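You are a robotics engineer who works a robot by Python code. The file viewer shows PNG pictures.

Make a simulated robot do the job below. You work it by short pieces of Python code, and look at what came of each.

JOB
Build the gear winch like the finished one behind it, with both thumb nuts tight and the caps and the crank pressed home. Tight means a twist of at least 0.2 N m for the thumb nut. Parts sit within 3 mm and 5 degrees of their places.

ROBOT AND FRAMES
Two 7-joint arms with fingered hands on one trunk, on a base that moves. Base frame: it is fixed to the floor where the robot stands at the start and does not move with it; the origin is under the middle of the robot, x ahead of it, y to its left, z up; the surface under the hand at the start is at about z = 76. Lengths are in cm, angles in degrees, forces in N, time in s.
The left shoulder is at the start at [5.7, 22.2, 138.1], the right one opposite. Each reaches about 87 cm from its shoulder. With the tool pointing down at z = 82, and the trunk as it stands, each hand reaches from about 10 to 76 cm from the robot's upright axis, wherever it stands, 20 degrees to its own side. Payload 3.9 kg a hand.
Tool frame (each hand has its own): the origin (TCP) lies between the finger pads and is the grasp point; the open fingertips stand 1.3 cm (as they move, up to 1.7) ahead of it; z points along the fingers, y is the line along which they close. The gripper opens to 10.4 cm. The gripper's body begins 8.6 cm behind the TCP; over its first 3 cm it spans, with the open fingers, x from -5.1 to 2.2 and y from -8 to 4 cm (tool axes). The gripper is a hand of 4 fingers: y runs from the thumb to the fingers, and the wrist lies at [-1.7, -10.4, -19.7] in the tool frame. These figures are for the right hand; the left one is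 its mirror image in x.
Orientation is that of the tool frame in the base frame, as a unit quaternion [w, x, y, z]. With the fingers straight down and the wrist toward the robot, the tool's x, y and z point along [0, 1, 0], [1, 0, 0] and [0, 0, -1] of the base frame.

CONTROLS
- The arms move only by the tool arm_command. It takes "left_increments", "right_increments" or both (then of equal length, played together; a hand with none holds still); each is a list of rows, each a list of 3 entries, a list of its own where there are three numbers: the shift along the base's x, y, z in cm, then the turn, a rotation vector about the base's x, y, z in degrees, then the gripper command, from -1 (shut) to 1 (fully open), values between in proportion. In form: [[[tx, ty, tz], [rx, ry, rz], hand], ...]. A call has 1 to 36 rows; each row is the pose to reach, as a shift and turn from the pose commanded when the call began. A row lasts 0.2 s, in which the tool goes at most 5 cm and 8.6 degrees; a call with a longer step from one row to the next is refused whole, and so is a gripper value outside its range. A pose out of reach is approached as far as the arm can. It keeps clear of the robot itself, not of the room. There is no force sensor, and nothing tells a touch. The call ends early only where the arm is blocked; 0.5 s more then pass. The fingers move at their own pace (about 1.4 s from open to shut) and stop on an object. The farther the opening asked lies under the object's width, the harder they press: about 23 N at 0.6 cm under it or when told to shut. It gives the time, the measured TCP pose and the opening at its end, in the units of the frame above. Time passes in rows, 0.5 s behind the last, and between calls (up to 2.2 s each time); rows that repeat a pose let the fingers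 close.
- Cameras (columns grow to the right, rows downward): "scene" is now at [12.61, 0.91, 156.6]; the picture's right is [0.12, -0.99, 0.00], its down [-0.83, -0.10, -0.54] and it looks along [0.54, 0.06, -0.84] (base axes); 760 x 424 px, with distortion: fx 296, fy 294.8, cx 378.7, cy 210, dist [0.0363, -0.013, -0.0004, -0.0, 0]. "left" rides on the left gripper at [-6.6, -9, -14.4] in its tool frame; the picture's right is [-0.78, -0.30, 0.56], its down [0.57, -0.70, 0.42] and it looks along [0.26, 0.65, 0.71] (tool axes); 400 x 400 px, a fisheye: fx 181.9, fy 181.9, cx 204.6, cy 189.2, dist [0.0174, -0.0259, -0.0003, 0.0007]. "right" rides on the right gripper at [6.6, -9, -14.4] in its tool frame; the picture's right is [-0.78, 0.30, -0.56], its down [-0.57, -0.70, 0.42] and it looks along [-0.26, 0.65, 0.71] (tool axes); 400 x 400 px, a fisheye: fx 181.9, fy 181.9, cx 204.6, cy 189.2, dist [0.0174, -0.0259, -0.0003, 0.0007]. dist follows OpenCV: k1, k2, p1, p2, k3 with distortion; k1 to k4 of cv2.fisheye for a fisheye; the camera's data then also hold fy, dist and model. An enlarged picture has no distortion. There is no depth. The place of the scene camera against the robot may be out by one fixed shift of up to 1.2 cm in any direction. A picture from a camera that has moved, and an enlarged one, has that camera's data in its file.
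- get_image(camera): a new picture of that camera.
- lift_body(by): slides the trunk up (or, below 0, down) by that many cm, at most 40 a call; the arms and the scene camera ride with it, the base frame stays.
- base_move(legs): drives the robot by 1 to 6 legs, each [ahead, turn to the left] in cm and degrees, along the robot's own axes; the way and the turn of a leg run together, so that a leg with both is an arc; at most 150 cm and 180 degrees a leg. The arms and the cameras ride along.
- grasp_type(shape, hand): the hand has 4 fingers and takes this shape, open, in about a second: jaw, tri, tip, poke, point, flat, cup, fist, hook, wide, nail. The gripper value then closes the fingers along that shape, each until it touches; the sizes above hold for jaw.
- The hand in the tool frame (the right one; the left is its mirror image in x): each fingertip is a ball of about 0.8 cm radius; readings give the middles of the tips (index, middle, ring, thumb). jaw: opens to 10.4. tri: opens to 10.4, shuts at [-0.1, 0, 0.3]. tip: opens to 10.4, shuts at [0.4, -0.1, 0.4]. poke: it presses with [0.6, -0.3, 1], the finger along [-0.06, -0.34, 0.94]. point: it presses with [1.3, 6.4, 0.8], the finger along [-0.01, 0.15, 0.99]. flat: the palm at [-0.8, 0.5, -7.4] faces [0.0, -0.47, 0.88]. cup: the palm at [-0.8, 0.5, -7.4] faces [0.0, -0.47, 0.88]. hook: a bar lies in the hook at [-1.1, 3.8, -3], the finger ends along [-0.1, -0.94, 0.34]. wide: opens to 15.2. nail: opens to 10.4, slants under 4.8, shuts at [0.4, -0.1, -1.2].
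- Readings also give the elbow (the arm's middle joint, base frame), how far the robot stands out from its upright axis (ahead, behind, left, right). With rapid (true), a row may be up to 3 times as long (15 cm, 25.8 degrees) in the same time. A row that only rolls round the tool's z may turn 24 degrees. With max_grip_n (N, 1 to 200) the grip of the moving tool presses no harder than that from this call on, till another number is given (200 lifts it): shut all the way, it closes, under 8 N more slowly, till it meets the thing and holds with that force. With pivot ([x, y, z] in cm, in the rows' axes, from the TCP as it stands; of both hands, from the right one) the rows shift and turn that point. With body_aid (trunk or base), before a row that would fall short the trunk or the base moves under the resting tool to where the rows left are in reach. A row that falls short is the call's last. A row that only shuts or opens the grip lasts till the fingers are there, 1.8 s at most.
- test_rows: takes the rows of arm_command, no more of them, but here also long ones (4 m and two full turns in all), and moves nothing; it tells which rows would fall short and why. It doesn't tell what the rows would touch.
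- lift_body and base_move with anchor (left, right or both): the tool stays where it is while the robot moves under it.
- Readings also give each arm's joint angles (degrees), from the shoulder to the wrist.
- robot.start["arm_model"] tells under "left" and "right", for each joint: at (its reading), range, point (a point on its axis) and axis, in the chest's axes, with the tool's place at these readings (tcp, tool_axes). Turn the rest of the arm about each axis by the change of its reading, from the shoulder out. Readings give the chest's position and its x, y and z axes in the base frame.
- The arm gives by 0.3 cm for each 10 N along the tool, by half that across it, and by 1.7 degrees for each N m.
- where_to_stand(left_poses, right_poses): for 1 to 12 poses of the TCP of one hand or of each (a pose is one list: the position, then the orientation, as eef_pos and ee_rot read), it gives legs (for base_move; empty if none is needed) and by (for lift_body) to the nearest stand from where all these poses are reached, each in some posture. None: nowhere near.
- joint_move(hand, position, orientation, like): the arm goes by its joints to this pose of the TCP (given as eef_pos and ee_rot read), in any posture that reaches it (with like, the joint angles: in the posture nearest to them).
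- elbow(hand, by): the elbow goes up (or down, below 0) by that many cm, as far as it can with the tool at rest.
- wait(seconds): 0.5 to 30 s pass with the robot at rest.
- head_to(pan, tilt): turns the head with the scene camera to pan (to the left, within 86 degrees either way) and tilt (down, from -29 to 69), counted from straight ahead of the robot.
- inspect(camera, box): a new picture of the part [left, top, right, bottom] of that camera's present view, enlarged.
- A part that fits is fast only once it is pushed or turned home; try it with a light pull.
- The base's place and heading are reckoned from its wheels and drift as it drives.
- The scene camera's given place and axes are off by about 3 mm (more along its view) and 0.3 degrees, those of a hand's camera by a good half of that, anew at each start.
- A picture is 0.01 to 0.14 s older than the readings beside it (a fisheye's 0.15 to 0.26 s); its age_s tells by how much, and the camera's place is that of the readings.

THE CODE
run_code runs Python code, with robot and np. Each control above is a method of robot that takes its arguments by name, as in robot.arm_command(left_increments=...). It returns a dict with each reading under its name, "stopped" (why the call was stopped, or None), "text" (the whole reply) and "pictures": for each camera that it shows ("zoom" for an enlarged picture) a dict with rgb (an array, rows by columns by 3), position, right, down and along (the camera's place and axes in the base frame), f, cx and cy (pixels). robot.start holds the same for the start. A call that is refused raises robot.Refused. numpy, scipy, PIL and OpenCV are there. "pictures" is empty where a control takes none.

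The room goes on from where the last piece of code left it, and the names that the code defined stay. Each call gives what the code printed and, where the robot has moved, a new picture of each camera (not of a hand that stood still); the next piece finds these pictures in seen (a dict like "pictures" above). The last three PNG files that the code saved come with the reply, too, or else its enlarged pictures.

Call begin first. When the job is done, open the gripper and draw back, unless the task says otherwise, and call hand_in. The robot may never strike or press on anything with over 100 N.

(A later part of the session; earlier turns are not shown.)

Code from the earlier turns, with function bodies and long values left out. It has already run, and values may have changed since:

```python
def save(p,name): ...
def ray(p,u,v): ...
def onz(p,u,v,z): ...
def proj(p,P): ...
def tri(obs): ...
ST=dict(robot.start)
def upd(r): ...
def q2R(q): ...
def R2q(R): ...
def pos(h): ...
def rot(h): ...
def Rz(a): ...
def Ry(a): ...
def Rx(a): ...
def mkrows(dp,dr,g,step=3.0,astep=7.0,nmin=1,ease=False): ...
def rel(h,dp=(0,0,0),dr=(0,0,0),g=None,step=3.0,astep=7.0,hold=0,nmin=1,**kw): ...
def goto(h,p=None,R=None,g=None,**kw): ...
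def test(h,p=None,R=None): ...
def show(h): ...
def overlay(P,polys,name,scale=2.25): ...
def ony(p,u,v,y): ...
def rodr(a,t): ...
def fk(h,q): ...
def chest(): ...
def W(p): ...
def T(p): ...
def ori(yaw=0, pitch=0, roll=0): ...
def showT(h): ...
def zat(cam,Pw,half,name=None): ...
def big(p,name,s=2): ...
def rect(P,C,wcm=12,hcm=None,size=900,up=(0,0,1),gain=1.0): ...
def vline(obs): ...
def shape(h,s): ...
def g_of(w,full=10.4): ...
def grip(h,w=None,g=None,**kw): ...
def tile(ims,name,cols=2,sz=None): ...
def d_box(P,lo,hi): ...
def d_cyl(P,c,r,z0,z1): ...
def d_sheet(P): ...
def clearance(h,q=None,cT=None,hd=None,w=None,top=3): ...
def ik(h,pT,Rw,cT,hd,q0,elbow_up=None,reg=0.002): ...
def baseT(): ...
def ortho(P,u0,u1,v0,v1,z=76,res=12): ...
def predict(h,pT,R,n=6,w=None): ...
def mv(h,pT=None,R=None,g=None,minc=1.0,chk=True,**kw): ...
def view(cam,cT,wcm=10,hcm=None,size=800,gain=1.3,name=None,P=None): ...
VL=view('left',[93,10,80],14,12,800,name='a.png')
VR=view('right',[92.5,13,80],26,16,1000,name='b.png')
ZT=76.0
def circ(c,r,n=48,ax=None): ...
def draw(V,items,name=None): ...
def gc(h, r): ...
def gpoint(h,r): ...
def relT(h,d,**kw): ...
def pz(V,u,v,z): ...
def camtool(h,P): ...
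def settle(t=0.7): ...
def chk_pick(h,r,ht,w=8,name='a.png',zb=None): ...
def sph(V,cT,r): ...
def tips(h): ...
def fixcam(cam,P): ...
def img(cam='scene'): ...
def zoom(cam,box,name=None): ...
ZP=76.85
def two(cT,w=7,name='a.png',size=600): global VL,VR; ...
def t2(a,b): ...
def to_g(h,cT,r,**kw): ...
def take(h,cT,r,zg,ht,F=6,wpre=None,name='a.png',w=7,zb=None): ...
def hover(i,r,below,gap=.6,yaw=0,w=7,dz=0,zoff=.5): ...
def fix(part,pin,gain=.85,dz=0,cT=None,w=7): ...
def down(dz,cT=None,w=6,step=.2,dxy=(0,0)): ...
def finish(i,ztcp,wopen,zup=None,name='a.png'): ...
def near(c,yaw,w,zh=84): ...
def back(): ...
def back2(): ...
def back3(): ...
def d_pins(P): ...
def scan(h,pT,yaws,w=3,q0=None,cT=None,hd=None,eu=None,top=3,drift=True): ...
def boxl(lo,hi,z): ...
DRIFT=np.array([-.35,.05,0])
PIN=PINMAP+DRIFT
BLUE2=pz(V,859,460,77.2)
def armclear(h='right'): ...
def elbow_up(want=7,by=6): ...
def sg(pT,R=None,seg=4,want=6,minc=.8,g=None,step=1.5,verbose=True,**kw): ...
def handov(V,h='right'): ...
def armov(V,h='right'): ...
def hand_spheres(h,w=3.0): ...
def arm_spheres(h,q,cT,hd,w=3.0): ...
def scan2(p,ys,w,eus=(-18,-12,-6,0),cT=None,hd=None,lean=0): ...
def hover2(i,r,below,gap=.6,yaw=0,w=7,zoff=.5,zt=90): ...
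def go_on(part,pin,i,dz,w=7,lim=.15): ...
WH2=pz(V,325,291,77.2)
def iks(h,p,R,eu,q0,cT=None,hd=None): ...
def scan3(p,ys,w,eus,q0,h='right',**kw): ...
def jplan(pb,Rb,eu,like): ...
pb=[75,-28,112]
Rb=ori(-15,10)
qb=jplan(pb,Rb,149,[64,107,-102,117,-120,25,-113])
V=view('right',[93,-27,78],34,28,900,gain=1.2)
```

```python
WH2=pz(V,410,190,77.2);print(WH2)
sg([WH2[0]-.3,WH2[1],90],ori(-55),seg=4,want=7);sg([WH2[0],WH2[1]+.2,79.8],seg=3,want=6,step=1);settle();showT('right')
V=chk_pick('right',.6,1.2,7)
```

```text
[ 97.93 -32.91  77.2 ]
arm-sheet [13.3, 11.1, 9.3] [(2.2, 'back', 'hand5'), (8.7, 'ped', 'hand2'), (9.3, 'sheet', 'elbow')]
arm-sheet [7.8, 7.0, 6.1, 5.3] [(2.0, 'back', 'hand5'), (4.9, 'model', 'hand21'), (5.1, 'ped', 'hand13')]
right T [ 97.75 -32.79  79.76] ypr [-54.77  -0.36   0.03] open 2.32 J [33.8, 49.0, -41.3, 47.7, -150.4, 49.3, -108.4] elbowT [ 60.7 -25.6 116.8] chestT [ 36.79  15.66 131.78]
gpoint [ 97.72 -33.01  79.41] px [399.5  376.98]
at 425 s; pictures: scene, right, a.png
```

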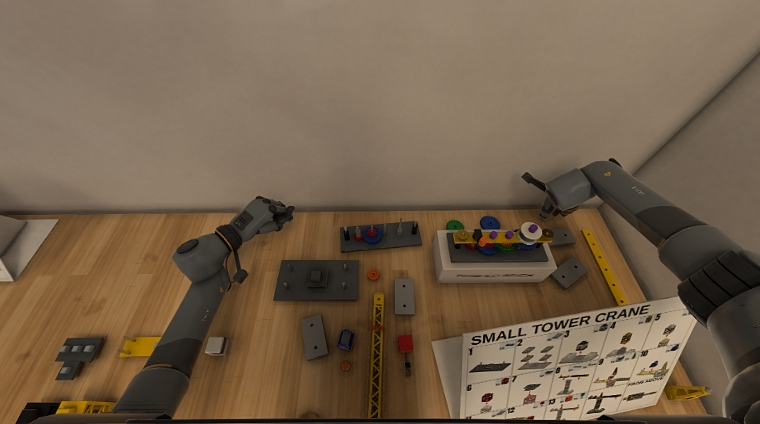

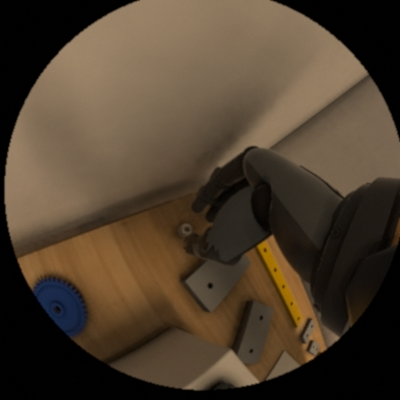

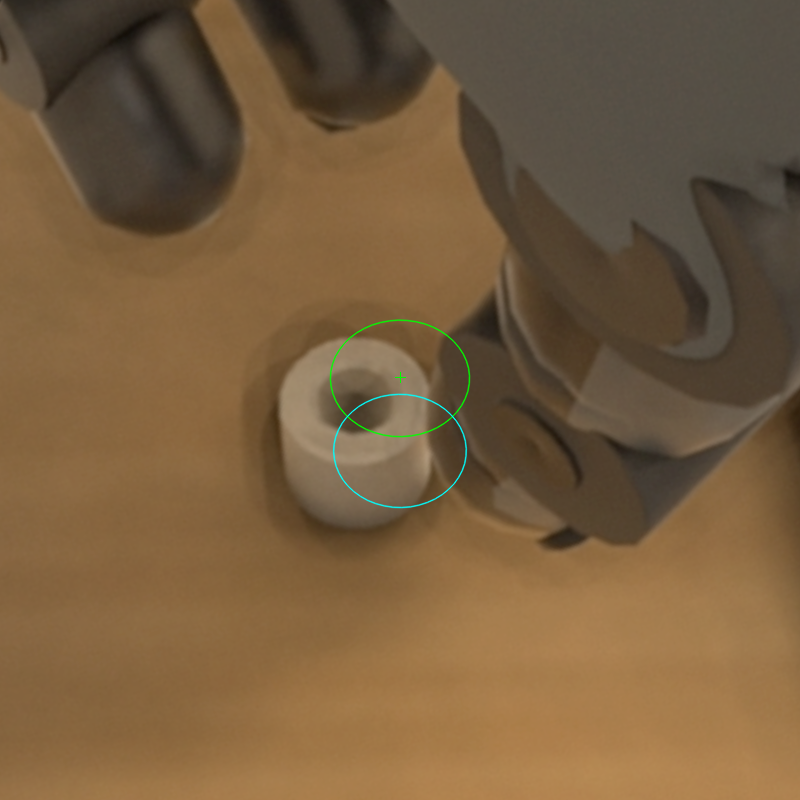

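```python
c=pz(V,355,401,77.2);print(c);elbow_up(6.5,4)
to_g('right',[c[0],c[1],78.8],.62,step=.5);settle()
take('right',c,.62,ZT+.88,1.2,6,None,w=6);showT('right');print(clearance('right'))
```

```text
[ 98.11 -32.78  77.2 ]
residual [-0.06  0.12  0.03]
residual [-0.04  0.13  0.07]
gpoint [ 98.15 -32.91  76.81] px [399.5  370.32]
open 0.4 [[0.7, 0.68, 0.46], [-1.11, 0.87, 0.38], [-3.0, -0.67, -5.65], [0.06, -1.27, 0.36]]
gpoint [ 98.14 -32.84  76.95] px [399.5  370.36]
right T [ 98.16 -32.61  77.3 ] ypr [-54.88  -0.17   0.19] open 0.4 J [45.4, 47.3, -70.1, 35.7, -133.4, 39.5, -101.6] elbowT [ 64.25 -23.31 118.83] chestT [ 36.8   15.93 131.86]
[(1.6, 'back', 'hand5'), (3.1, 'model', 'hand21'), (4.1, 'ped', 'hand16')]
at 432 s; pictures: scene, right, a.png
```

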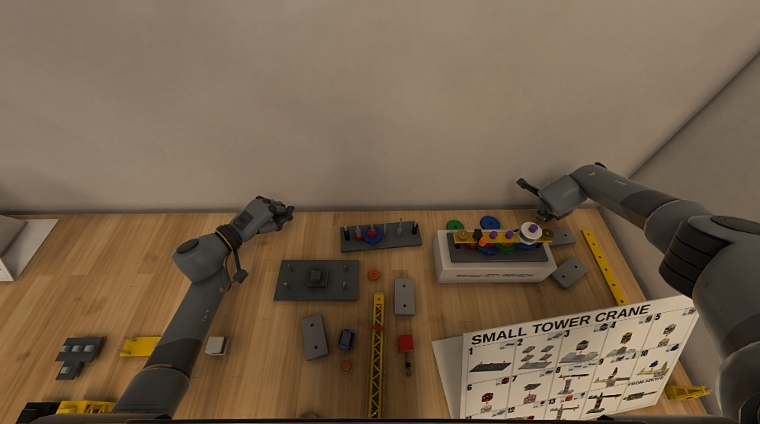

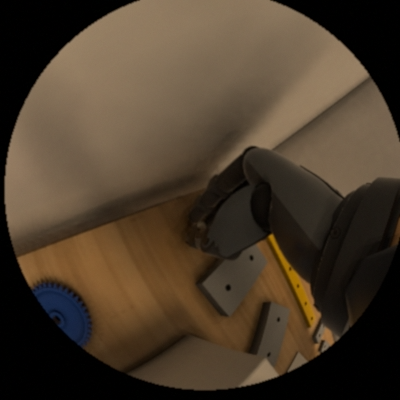

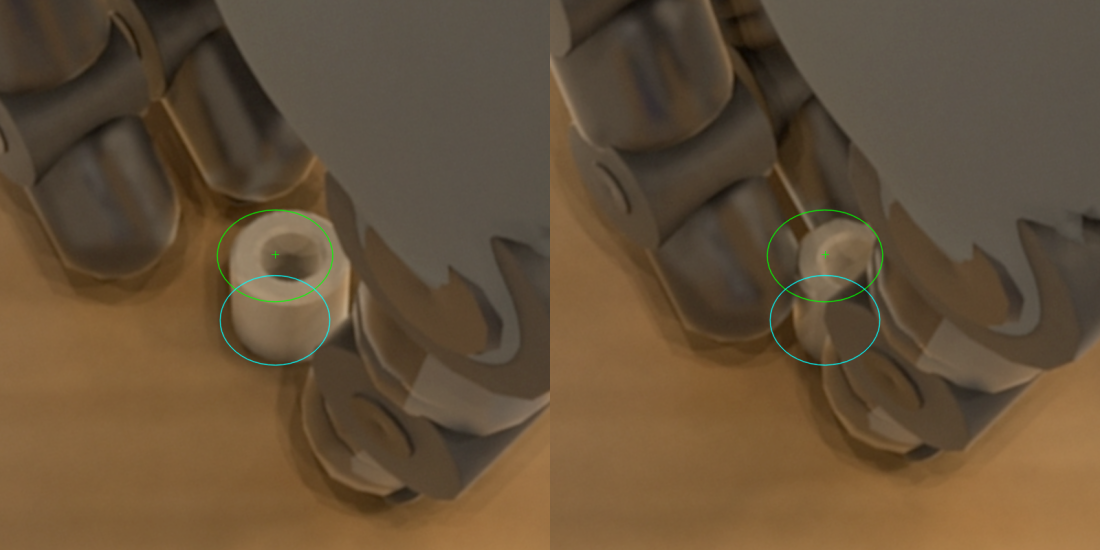

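```python
relT('right',[0,0,1.5],step=.5);p=T(pos('right'));sg([p[0]-1,p[1],88],seg=4,step=1.5,verbose=False);sg([95.5,p[1],98],seg=5,step=2);print(ST['right_fingertips'])
sg([95,0,97],ori(-40),seg=6,step=2.5)
hover2(3,.62,.9,gap=.8,yaw=-10,w=7,zoff=-.3,zt=91);print(ST['right_fingertips'])
```

```text
arm-sheet [16.5, 18.5, 20.7] [(4.4, 'back', 'hand5'), (12.3, 'rwall', 'elbow'), (12.9, 'model', 'hand12')]
[[0.7, 0.75, 0.38], [-1.11, 0.87, 0.38], [-3.0, -0.47, -6.33], [-0.02, -1.39, 0.31]]
arm-sheet [20.7, 20.5, 19.9, 19.2, 18.3, 17.9] [(4.1, 'back', 'hand5'), (9.8, 'model', 'hand2'), (11.8, 'ped', 'hand2')]
right T [92.42 14.03 84.41] ypr [-10.12  -0.16  -0.16] open 0.48 J [59.1, 29.7, -80.9, 79.9, -151.9, 65.5, -90.7] elbowT [ 70.14 -13.81 120.33] chestT [ 36.93  15.75 131.98]
[(6.5, 'back', 'hand5'), (10.1, 'ped', 'hand10'), (12.9, 'sheet', 'elbow')]
cams [76.3  44.87 90.35] [84.78 21.97 98.9 ]
[[0.73, 0.71, 0.24], [-1.11, 0.87, 0.38], [-2.96, -0.5, -6.37], [-0.02, -1.39, 0.31]]
at 452 s; pictures: scene, right, a.png
```

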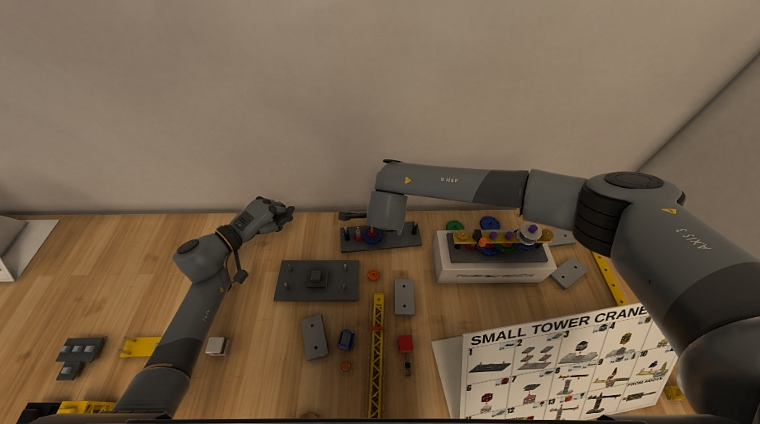

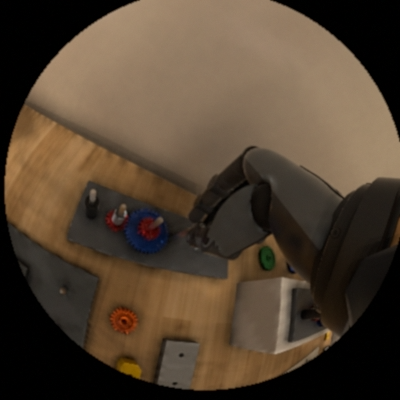

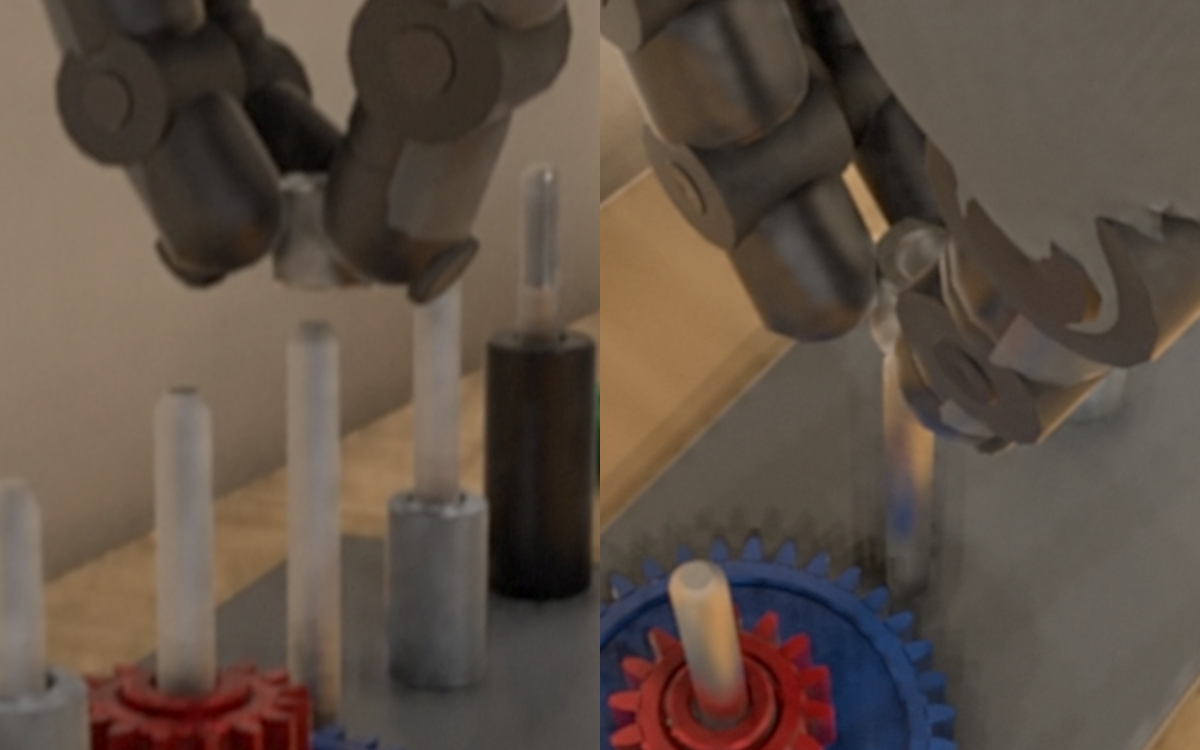

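```python
top,e1=t2((328,182),(927,262));ref,e2=t2((183,392),(698,577));pin=ref+PIN[3]-PIN[2];print(top,e1,ref,e2,pin)
print('check',proj(VL,W(pin)),proj(VR,W([pin[0],pin[1],ZP]))+[600,0], proj(VL,W(ref)),proj(VR,W(ref))+[600,0])
fix(top,pin,gain=.9,cT=PIN[3]+[0,0,-.3],w=7)
```

```text
[92.24 13.87 84.43] 0.01 [92.   17.59 82.76] 0.02 [92.32 13.98 82.76]
check [315.82 324.9 ] [911.02 587.55] [184.98 392.55] [696.08 576.19]
offset [0.08 0.11 0.  ]
moved [0.05 0.14 0.13]
cams [76.3  44.87 90.35] [84.88 21.98 98.91]
at 453 s; pictures: scene, a.png
```

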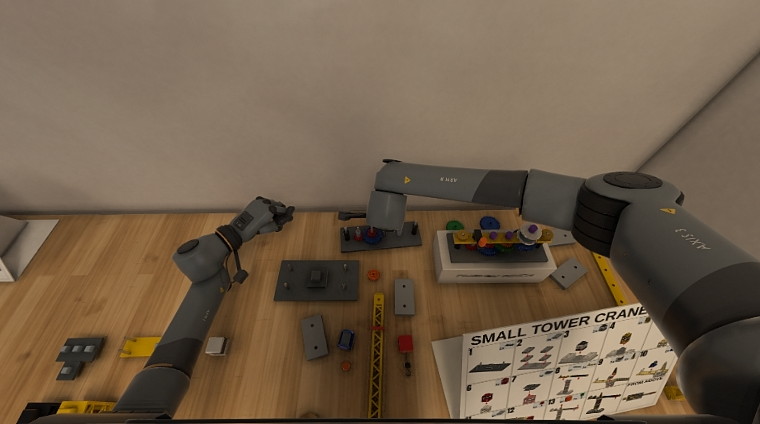

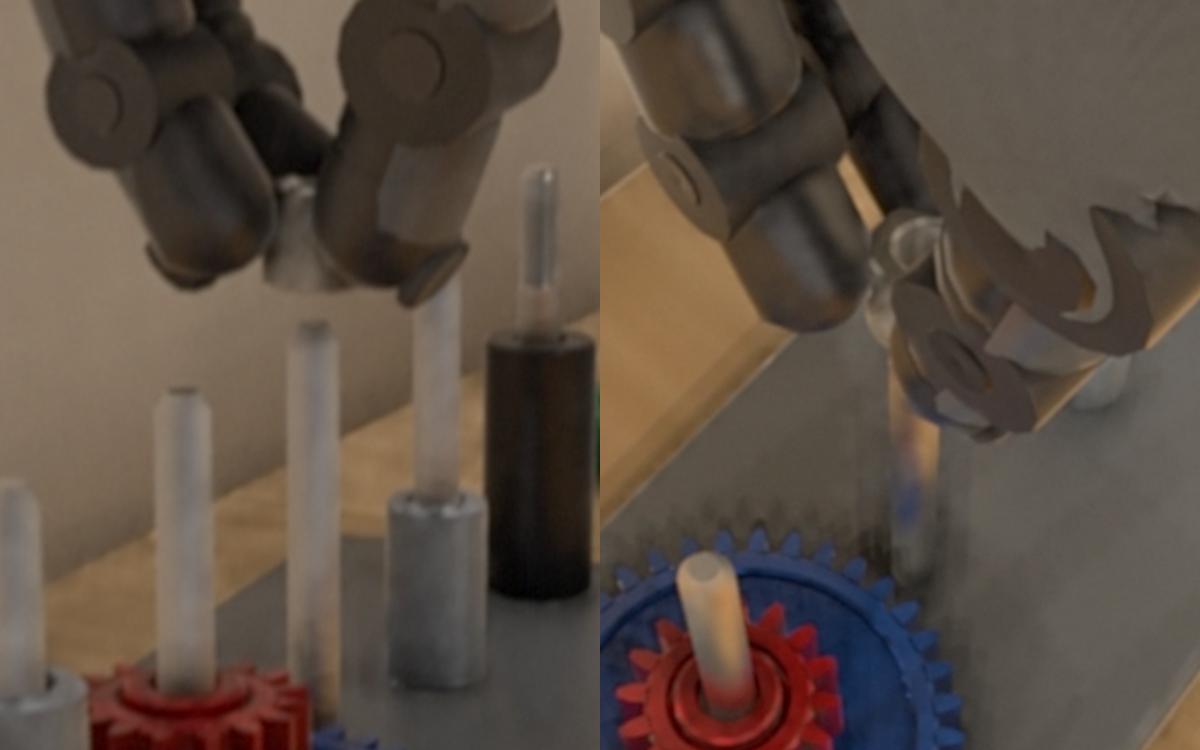

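```python
top,e1=t2((318,185),(921,253));ref,e2=t2((183,392),(706,567));pin=ref+PIN[3]-PIN[2];print(top,e1,ref,e2,pin)
go_on(top,pin,3,1.35)
```

```text
[92.41 13.79 84.37] 0.01 [92.08 17.44 82.71] 0.03 [92.4  13.83 82.71]
offset [-0.    0.04  0.  ]
moved [ 0.05  0.07 -1.35] 0.37
cams [76.22 44.83 90.27] [84.88 22.13 97.67]
at 456 s; pictures: scene, right, a.png
```

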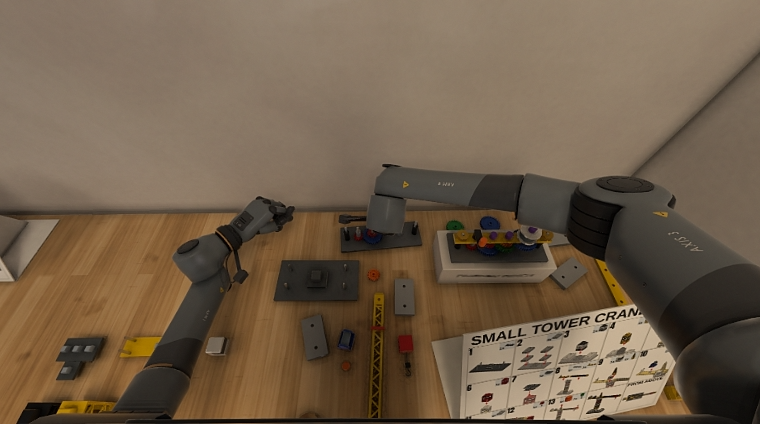

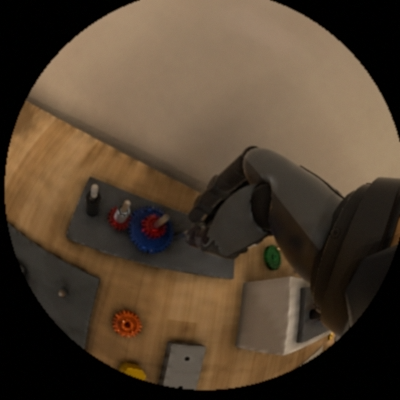

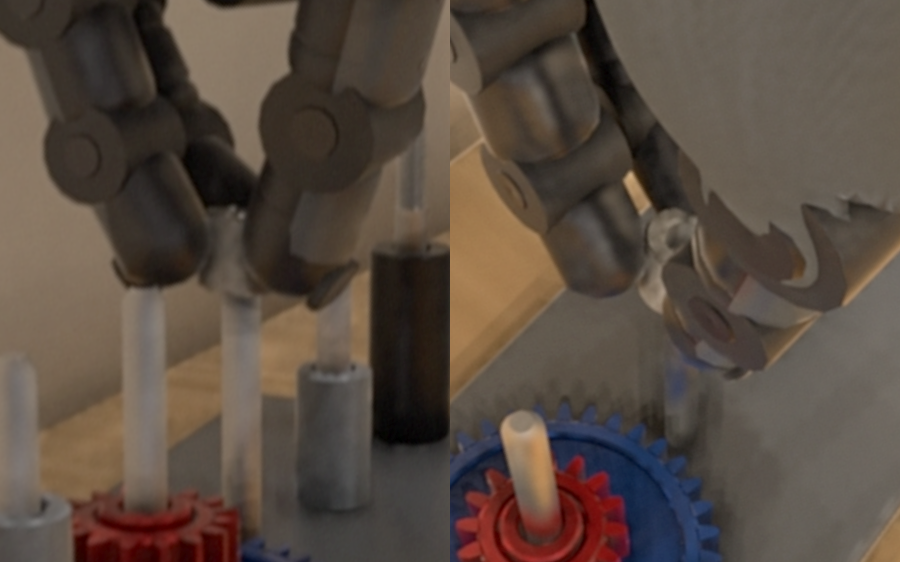

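```python
finish(3,82.85,2.3,zup=91)
two([92.3,15,78.5],8,'b.png',500)
```

```text
pred ((6.6, 'back', 'hand5'), 0.0)
[92.45 14.15 82.83] [(6.4, 'back', 'hand5'), (9.8, 'ped', 'hand10'), (12.2, 'sheet', 'elbow')]
cams [76.24 44.81 90.27] [ 84.92  21.99 105.33]
at 461 s; pictures: scene, right, a.png, b.png
```

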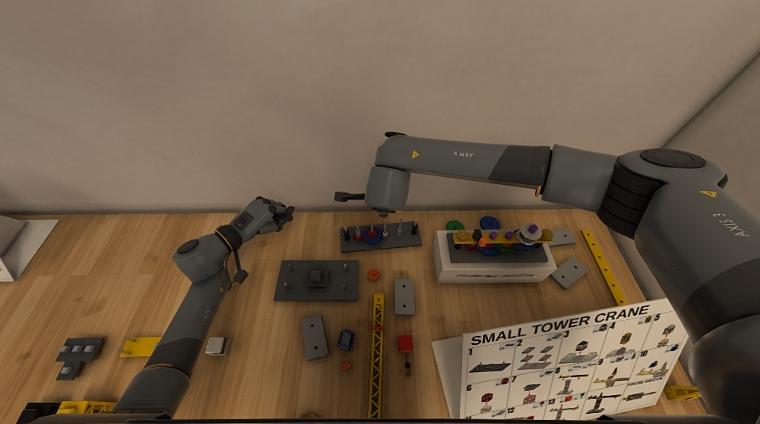

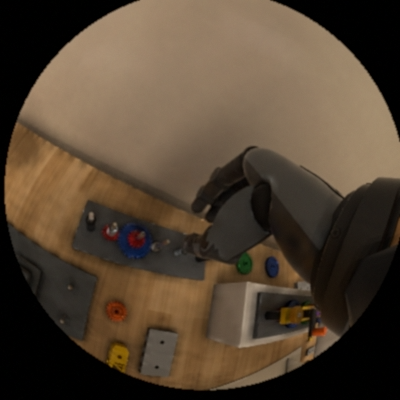

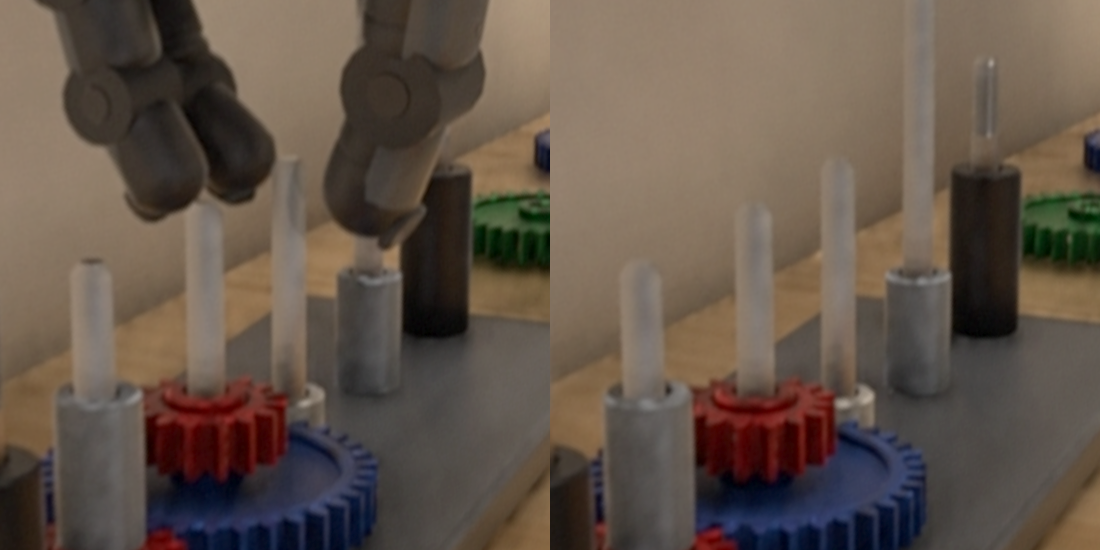

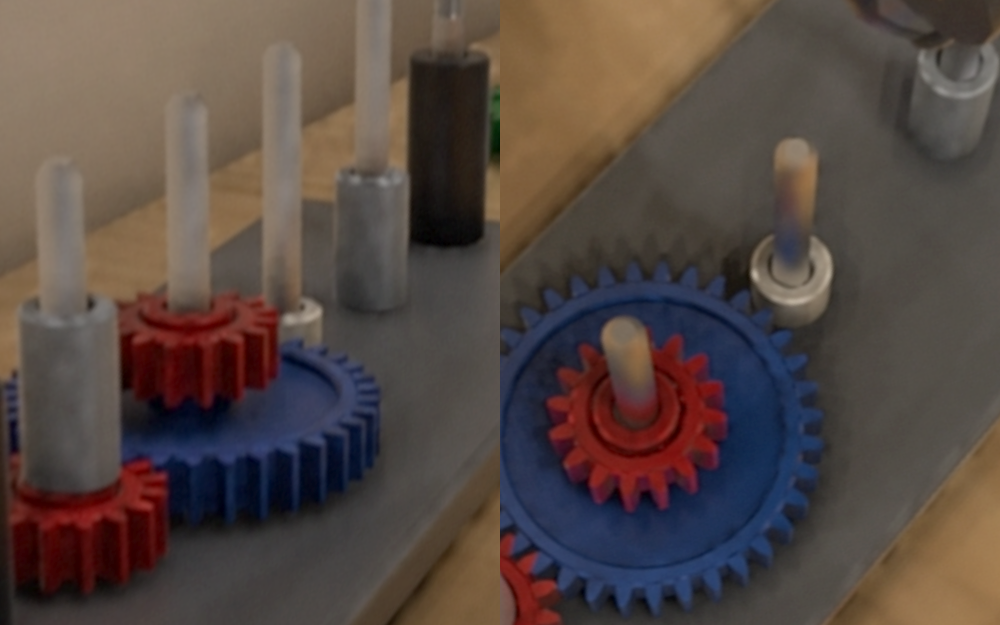

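```python
sg([95,0,94],ori(-55),seg=6,step=2.5,g=g_of(6.0));sg([95.1,-6.4,92],ori(-68),seg=4);sg([95.1,-6.4,84],seg=3);settle();showT('right')
V=view('right',[95.1,-6.5,77],16,16,700,name='a.png');A=view('left',[92,-3,90],24,28,600,name='b.png')
```

```text
arm-sheet [15.9, 16.0, 15.7] [(3.8, 'back', 'hand5'), (8.4, 'model', 'hand11'), (9.1, 'ped', 'hand2')]
arm-sheet [15.1, 14.6] [(4.1, 'back', 'hand19'), (6.8, 'model', 'hand11'), (7.4, 'ped', 'hand2')]
arm-sheet [13.5, 12.3, 11.3] [(2.8, 'ped', 'hand12'), (3.6, 'model', 'hand11'), (4.1, 'back', 'hand19')]
right T [95.07 -6.31 84.03] ypr [-67.75   0.03   0.11] open 5.89 J [53.9, 39.0, -72.3, 69.6, -144.2, 84.1, -62.4] elbowT [ 68.2  -18.8  120.22] chestT [ 36.77  15.84 131.88]
at 469 s; pictures: scene, right, a.png, b.png
```

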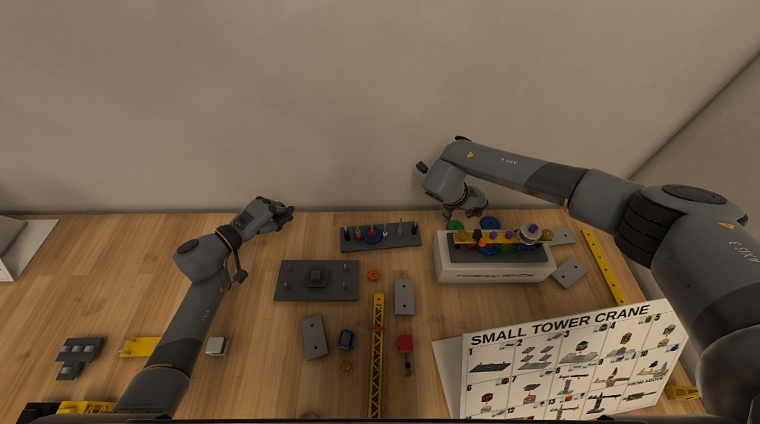

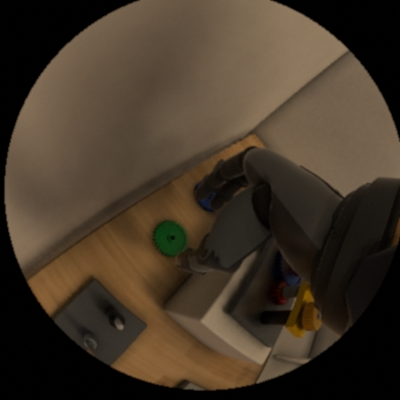

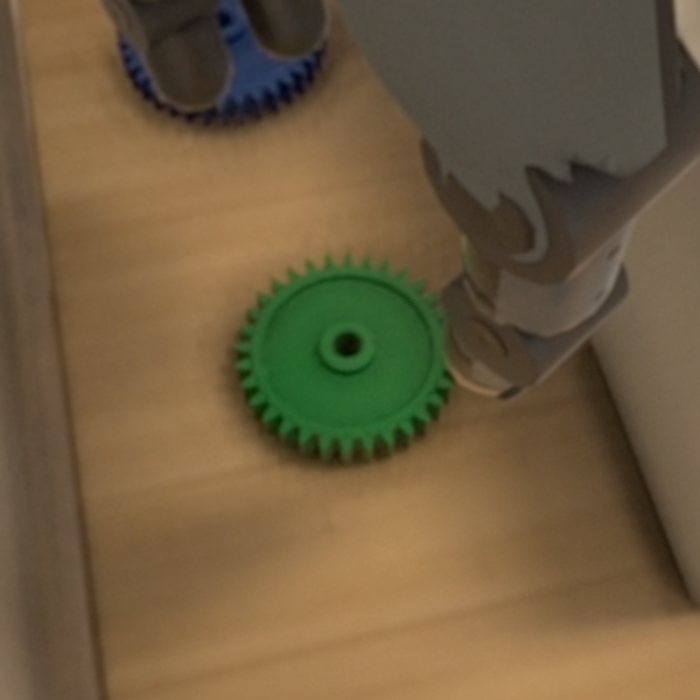

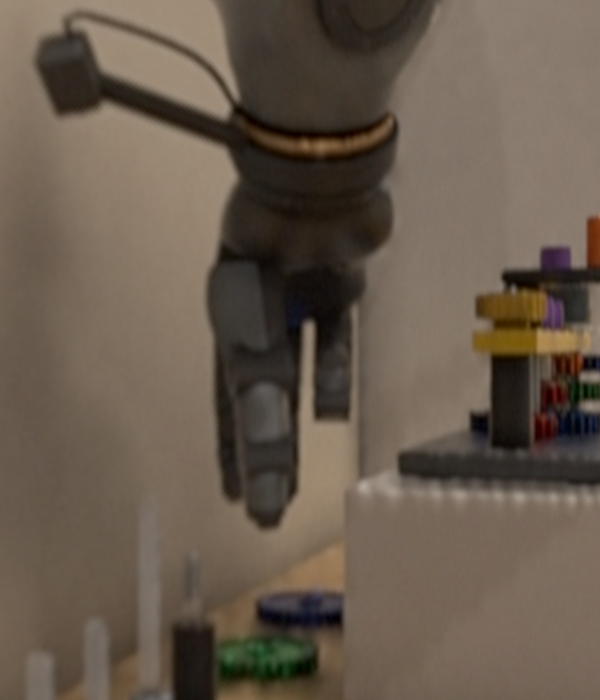

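```python
c=pz(V,347,345,77.2);print(c)
sg([c[0]+.05,c[1]+.15,79.5],seg=2.5,step=.9);settle()
take('right',c,2.55,ZT+.85,1.1,10,None,w=12);showT('right');print(clearance('right'))
```

```text
[95.15 -6.52 77.2 ]
arm-sheet [10.3, 10.0] [(1.2, 'ped', 'hand11'), (2.9, 'model', 'hand17'), (4.1, 'back', 'hand19')]
residual [ 0.13 -0.07 -0.04]
residual [-0.04 -0.1  -0.1 ]
gpoint [95.19 -6.42 76.95] px [399.5  386.21]
open 3.91 [[0.88, 2.59, 0.33], [-1.15, 2.71, 0.36], [-2.99, -0.78, -5.71], [0.03, -2.92, 0.23]]
gpoint [95.18 -6.43 76.95] px [399.5  386.23]
right T [95.3  -6.31 77.3 ] ypr [-67.86   0.06   0.22] open 3.91 J [52.3, 30.1, -76.2, 53.9, -145.7, 74.8, -62.1] elbowT [ 68.19 -15.34 117.08] chestT [ 36.79  15.83 131.9 ]
[(1.5, 'ped', 'hand11'), (2.5, 'model', 'hand17'), (3.8, 'back', 'hand19')]
at 477 s; pictures: scene, right, a.png
```

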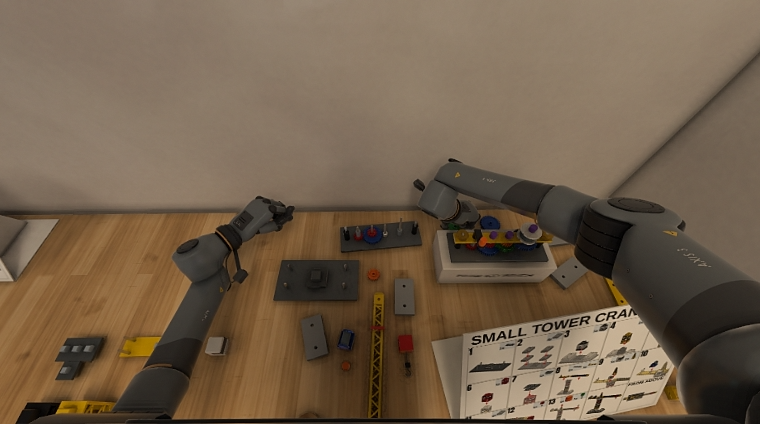

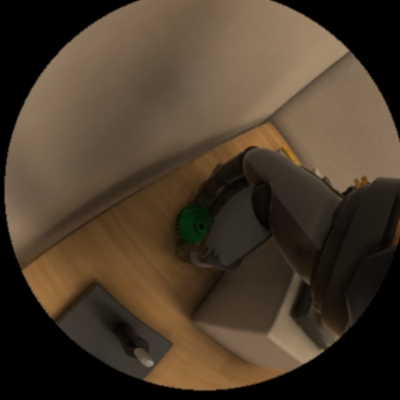

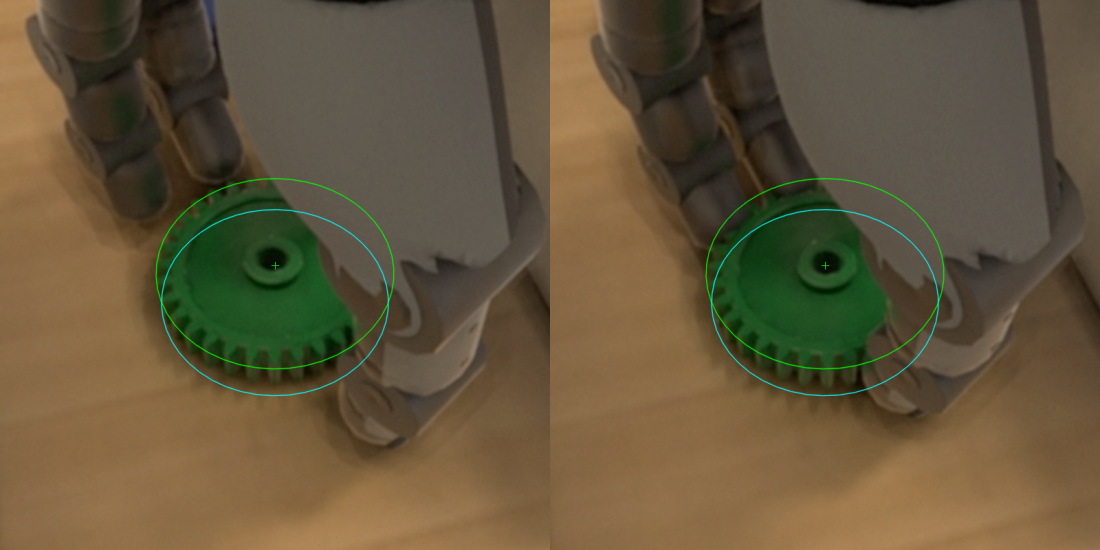

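```python
relT('right',[0,0,1.5],step=.5);p=T(pos('right'));sg([p[0]+.3,p[1],92],seg=5,step=1.5)
hover2(3,2.55,.95,gap=.8,yaw=0,w=10,zoff=-.8,zt=90.5);print(ST['right_fingertips'])
```

```text
arm-sheet [12.0, 14.1, 16.3] [(3.4, 'back', 'hand19'), (7.4, 'model', 'hand11'), (7.9, 'ped', 'hand2')]
right T [92.48 14.1  84.56] ypr [ 0.02 -0.06  0.25] open 3.76 J [61.7, 32.7, -84.9, 81.2, -149.2, 56.4, -96.8] elbowT [ 70.53 -14.94 121.71] chestT [ 36.82  15.85 131.95]
[(6.0, 'back', 'hand6'), (10.2, 'ped', 'hand11'), (12.6, 'model', 'hand16')]
cams [76.24 44.8  90.27] [83.67 20.46 98.97]
[[0.88, 2.59, 0.33], [-1.15, 2.71, 0.36], [-3.01, -0.45, -6.47], [-0.03, -2.92, 0.31]]
at 489 s; pictures: scene, right, a.png
```

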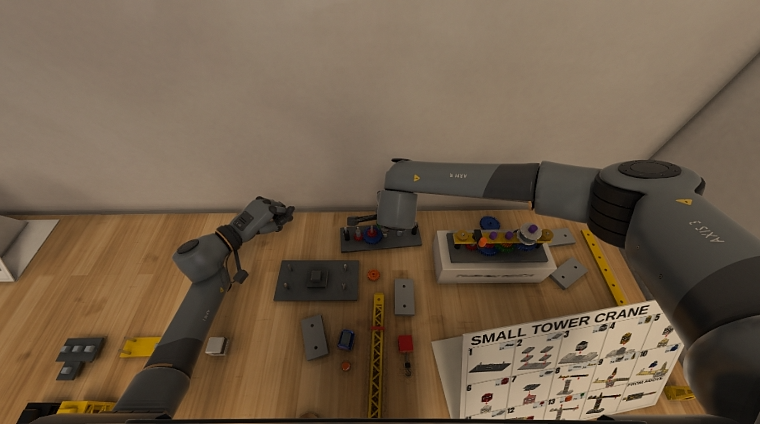

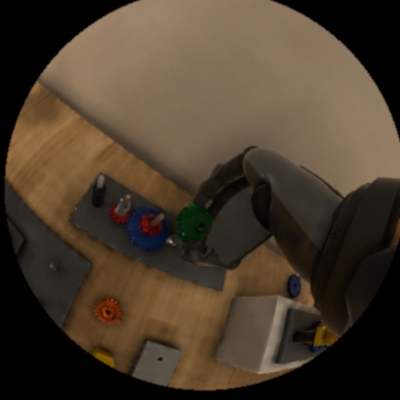

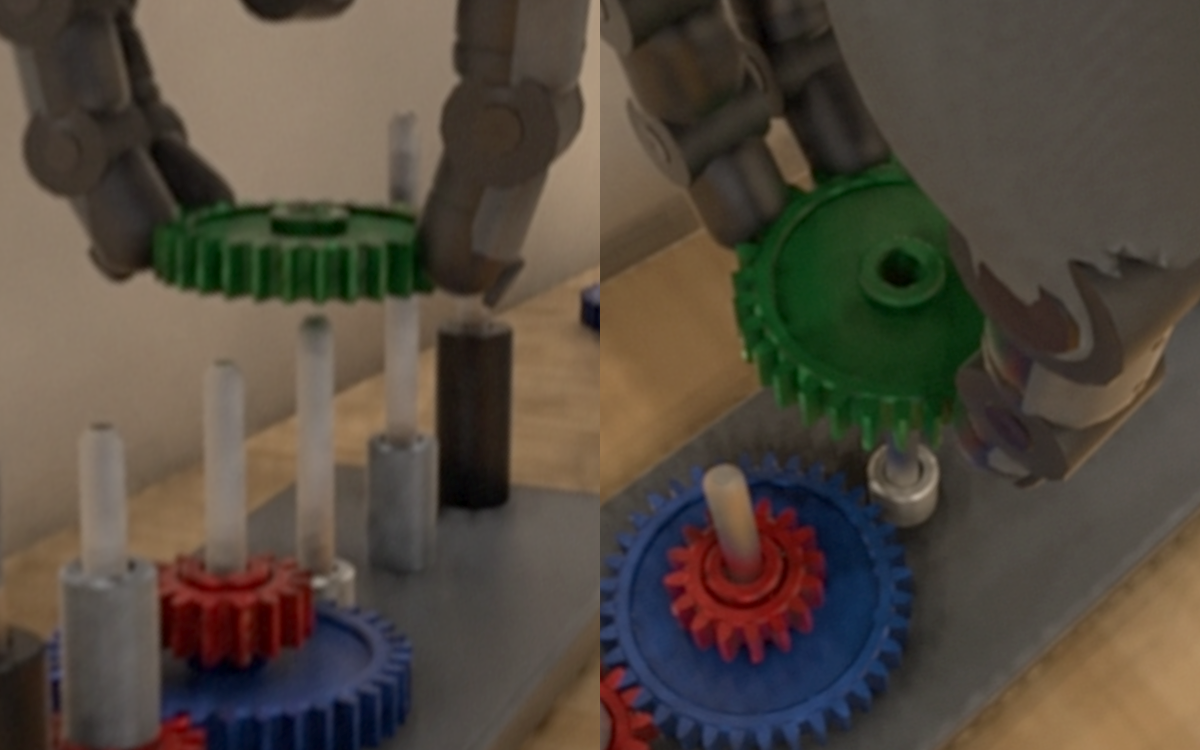

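```python
top,e1=t2((310,213),(902,267));pin,e2=t2((317,570),(903,471));ref,e3=t2((224,364),(724,476));print(top,e1,pin,e2,ref+PIN[3]-PIN[2],e3)
go_on(top,(pin+ref+PIN[3]-PIN[2])/2,3,1.4,w=9,lim=.13)
```

```text
[92.51 13.86 84.39] 0.1 [92.35 13.94 78.26] 0.12 [92.34 13.92 82.67] 0.07
offset [-0.17  0.07  0.  ]
moved [-0.01  0.14 -0.08]
cams [76.24 44.8  90.27] [83.56 20.38 98.9 ]
at 490 s; pictures: scene, a.png
```

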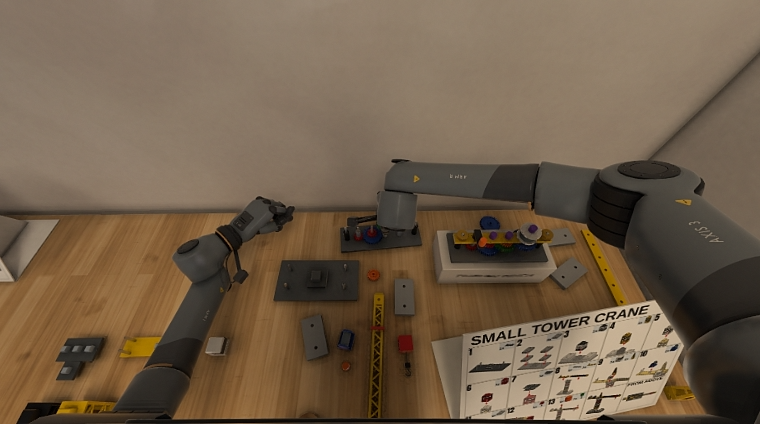

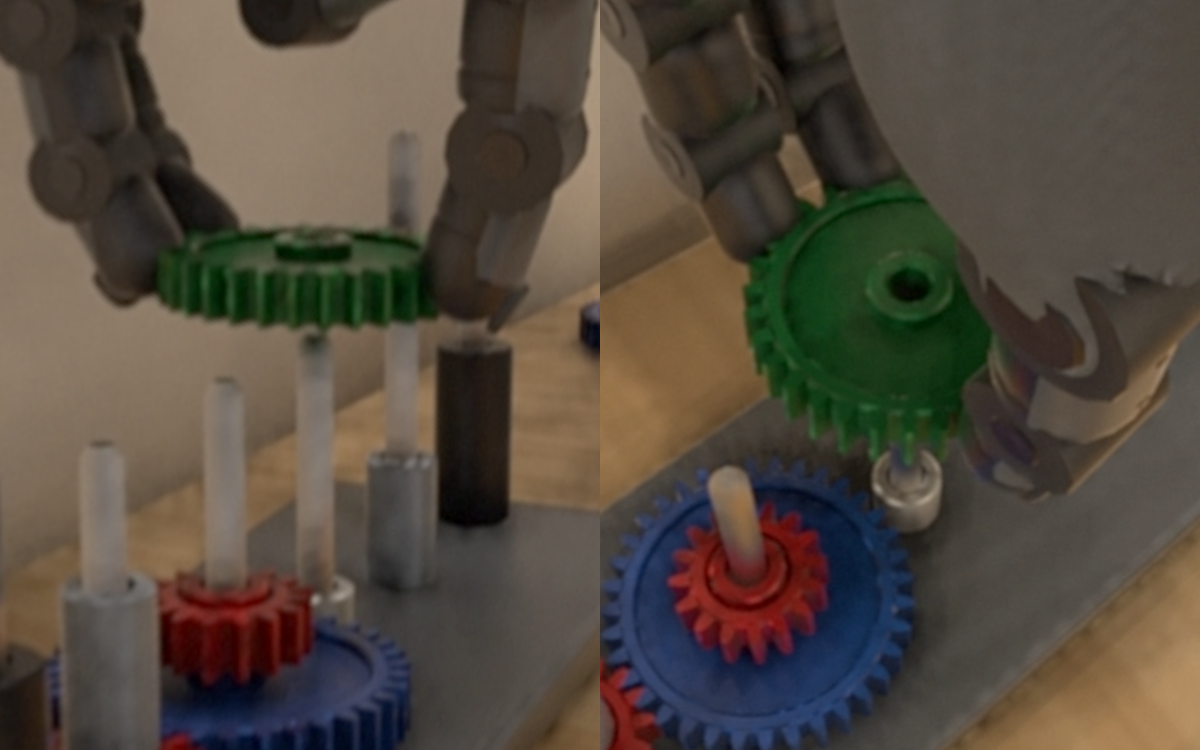

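```python
top,e1=t2((314,239),(909,284));pin,e2=t2((317,586),(906,475));ref,e3=t2((224,381),(729,478));print(top,e1,pin,e2,ref+PIN[3]-PIN[2],e3)
go_on(top,(pin+ref+PIN[3]-PIN[2])/2,3,1.4,w=9,lim=.15)
```

```text
[92.46 13.79 84.24] 0.09 [92.41 13.82 78.23] 0.12 [92.38 13.83 82.65] 0.06
offset [-0.07  0.04  0.  ]
moved [-0.15 -0.03 -1.4 ] 3.82
cams [76.24 44.8  90.28] [83.36 20.55 97.55]
at 493 s; pictures: scene, right, a.png
```

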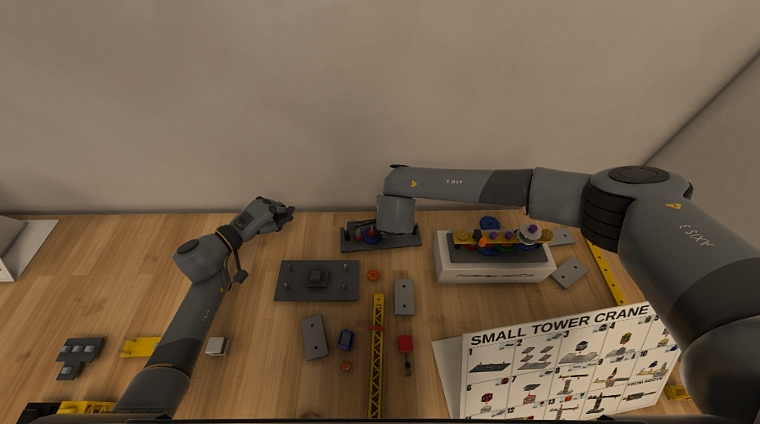

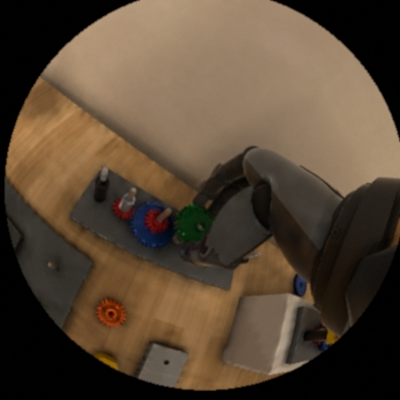

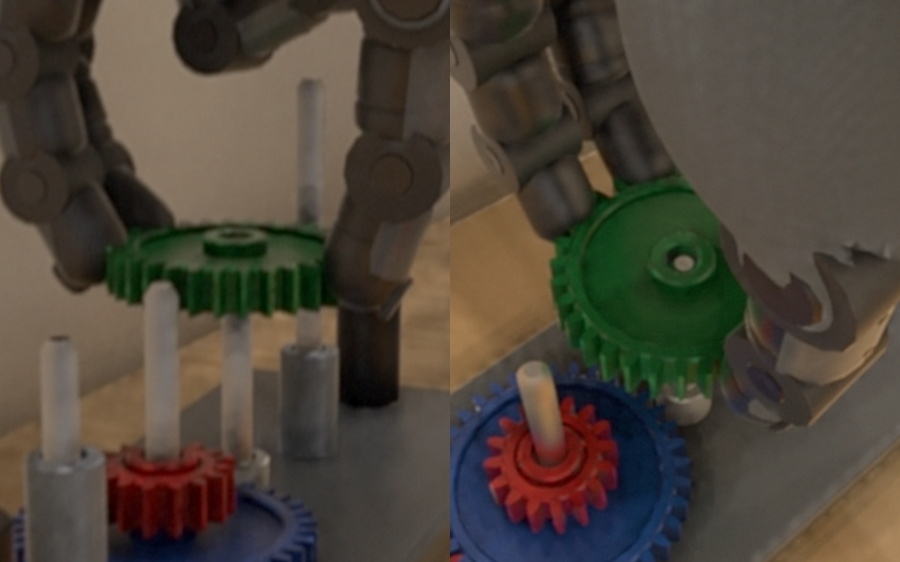

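```python
finish(3,82.85,5.8,zup=91)
two([92.3,15,79],8,'b.png',500)
it=[(circ([92.38,13.85,79.4],.62),(255,255,0))];tile([draw(VL,it),draw(VR,it)],'b.png')
sg([81,17.3,88],ori(0),seg=6,step=2.5,g=g_of(4.2));sg([80.7,17.3,81],seg=4);settle();showT('right')
V=chk_pick('right',1.65,1.1,12,name='c.png')
```

```text
pred ((6.2, 'back', 'hand6'), 0.0)
[92.5  14.26 82.89] [(6.0, 'back', 'hand6'), (9.8, 'ped', 'hand11'), (12.2, 'model', 'hand17')]
cams [76.24 44.8  90.27] [ 83.38  20.45 105.55]
arm-sheet [16.7, 15.8, 13.8] [(12.9, 'sheet', 'hand21'), (14.0, 'ped', 'hand10'), (14.7, 'model', 'hand10')]
arm-sheet [12.3, 11.4] [(11.4, 'sheet', 'fore'), (11.7, 'ped', 'hand10'), (14.2, 'model', 'hand9')]
right T [80.61 17.03 80.84] ypr [ 0.02 -0.19 -0.31] open 4.24 J [59.1, 28.7, -93.8, 94.6, -160.0, 68.5, -78.9] elbowT [ 69.76 -13.71 119.21] chestT [ 36.8   15.86 132.02]
gpoint [80.7  16.88 80.49] px [399.5  388.08]
at 503 s; pictures: scene, right, a.png, b.png, c.png
```

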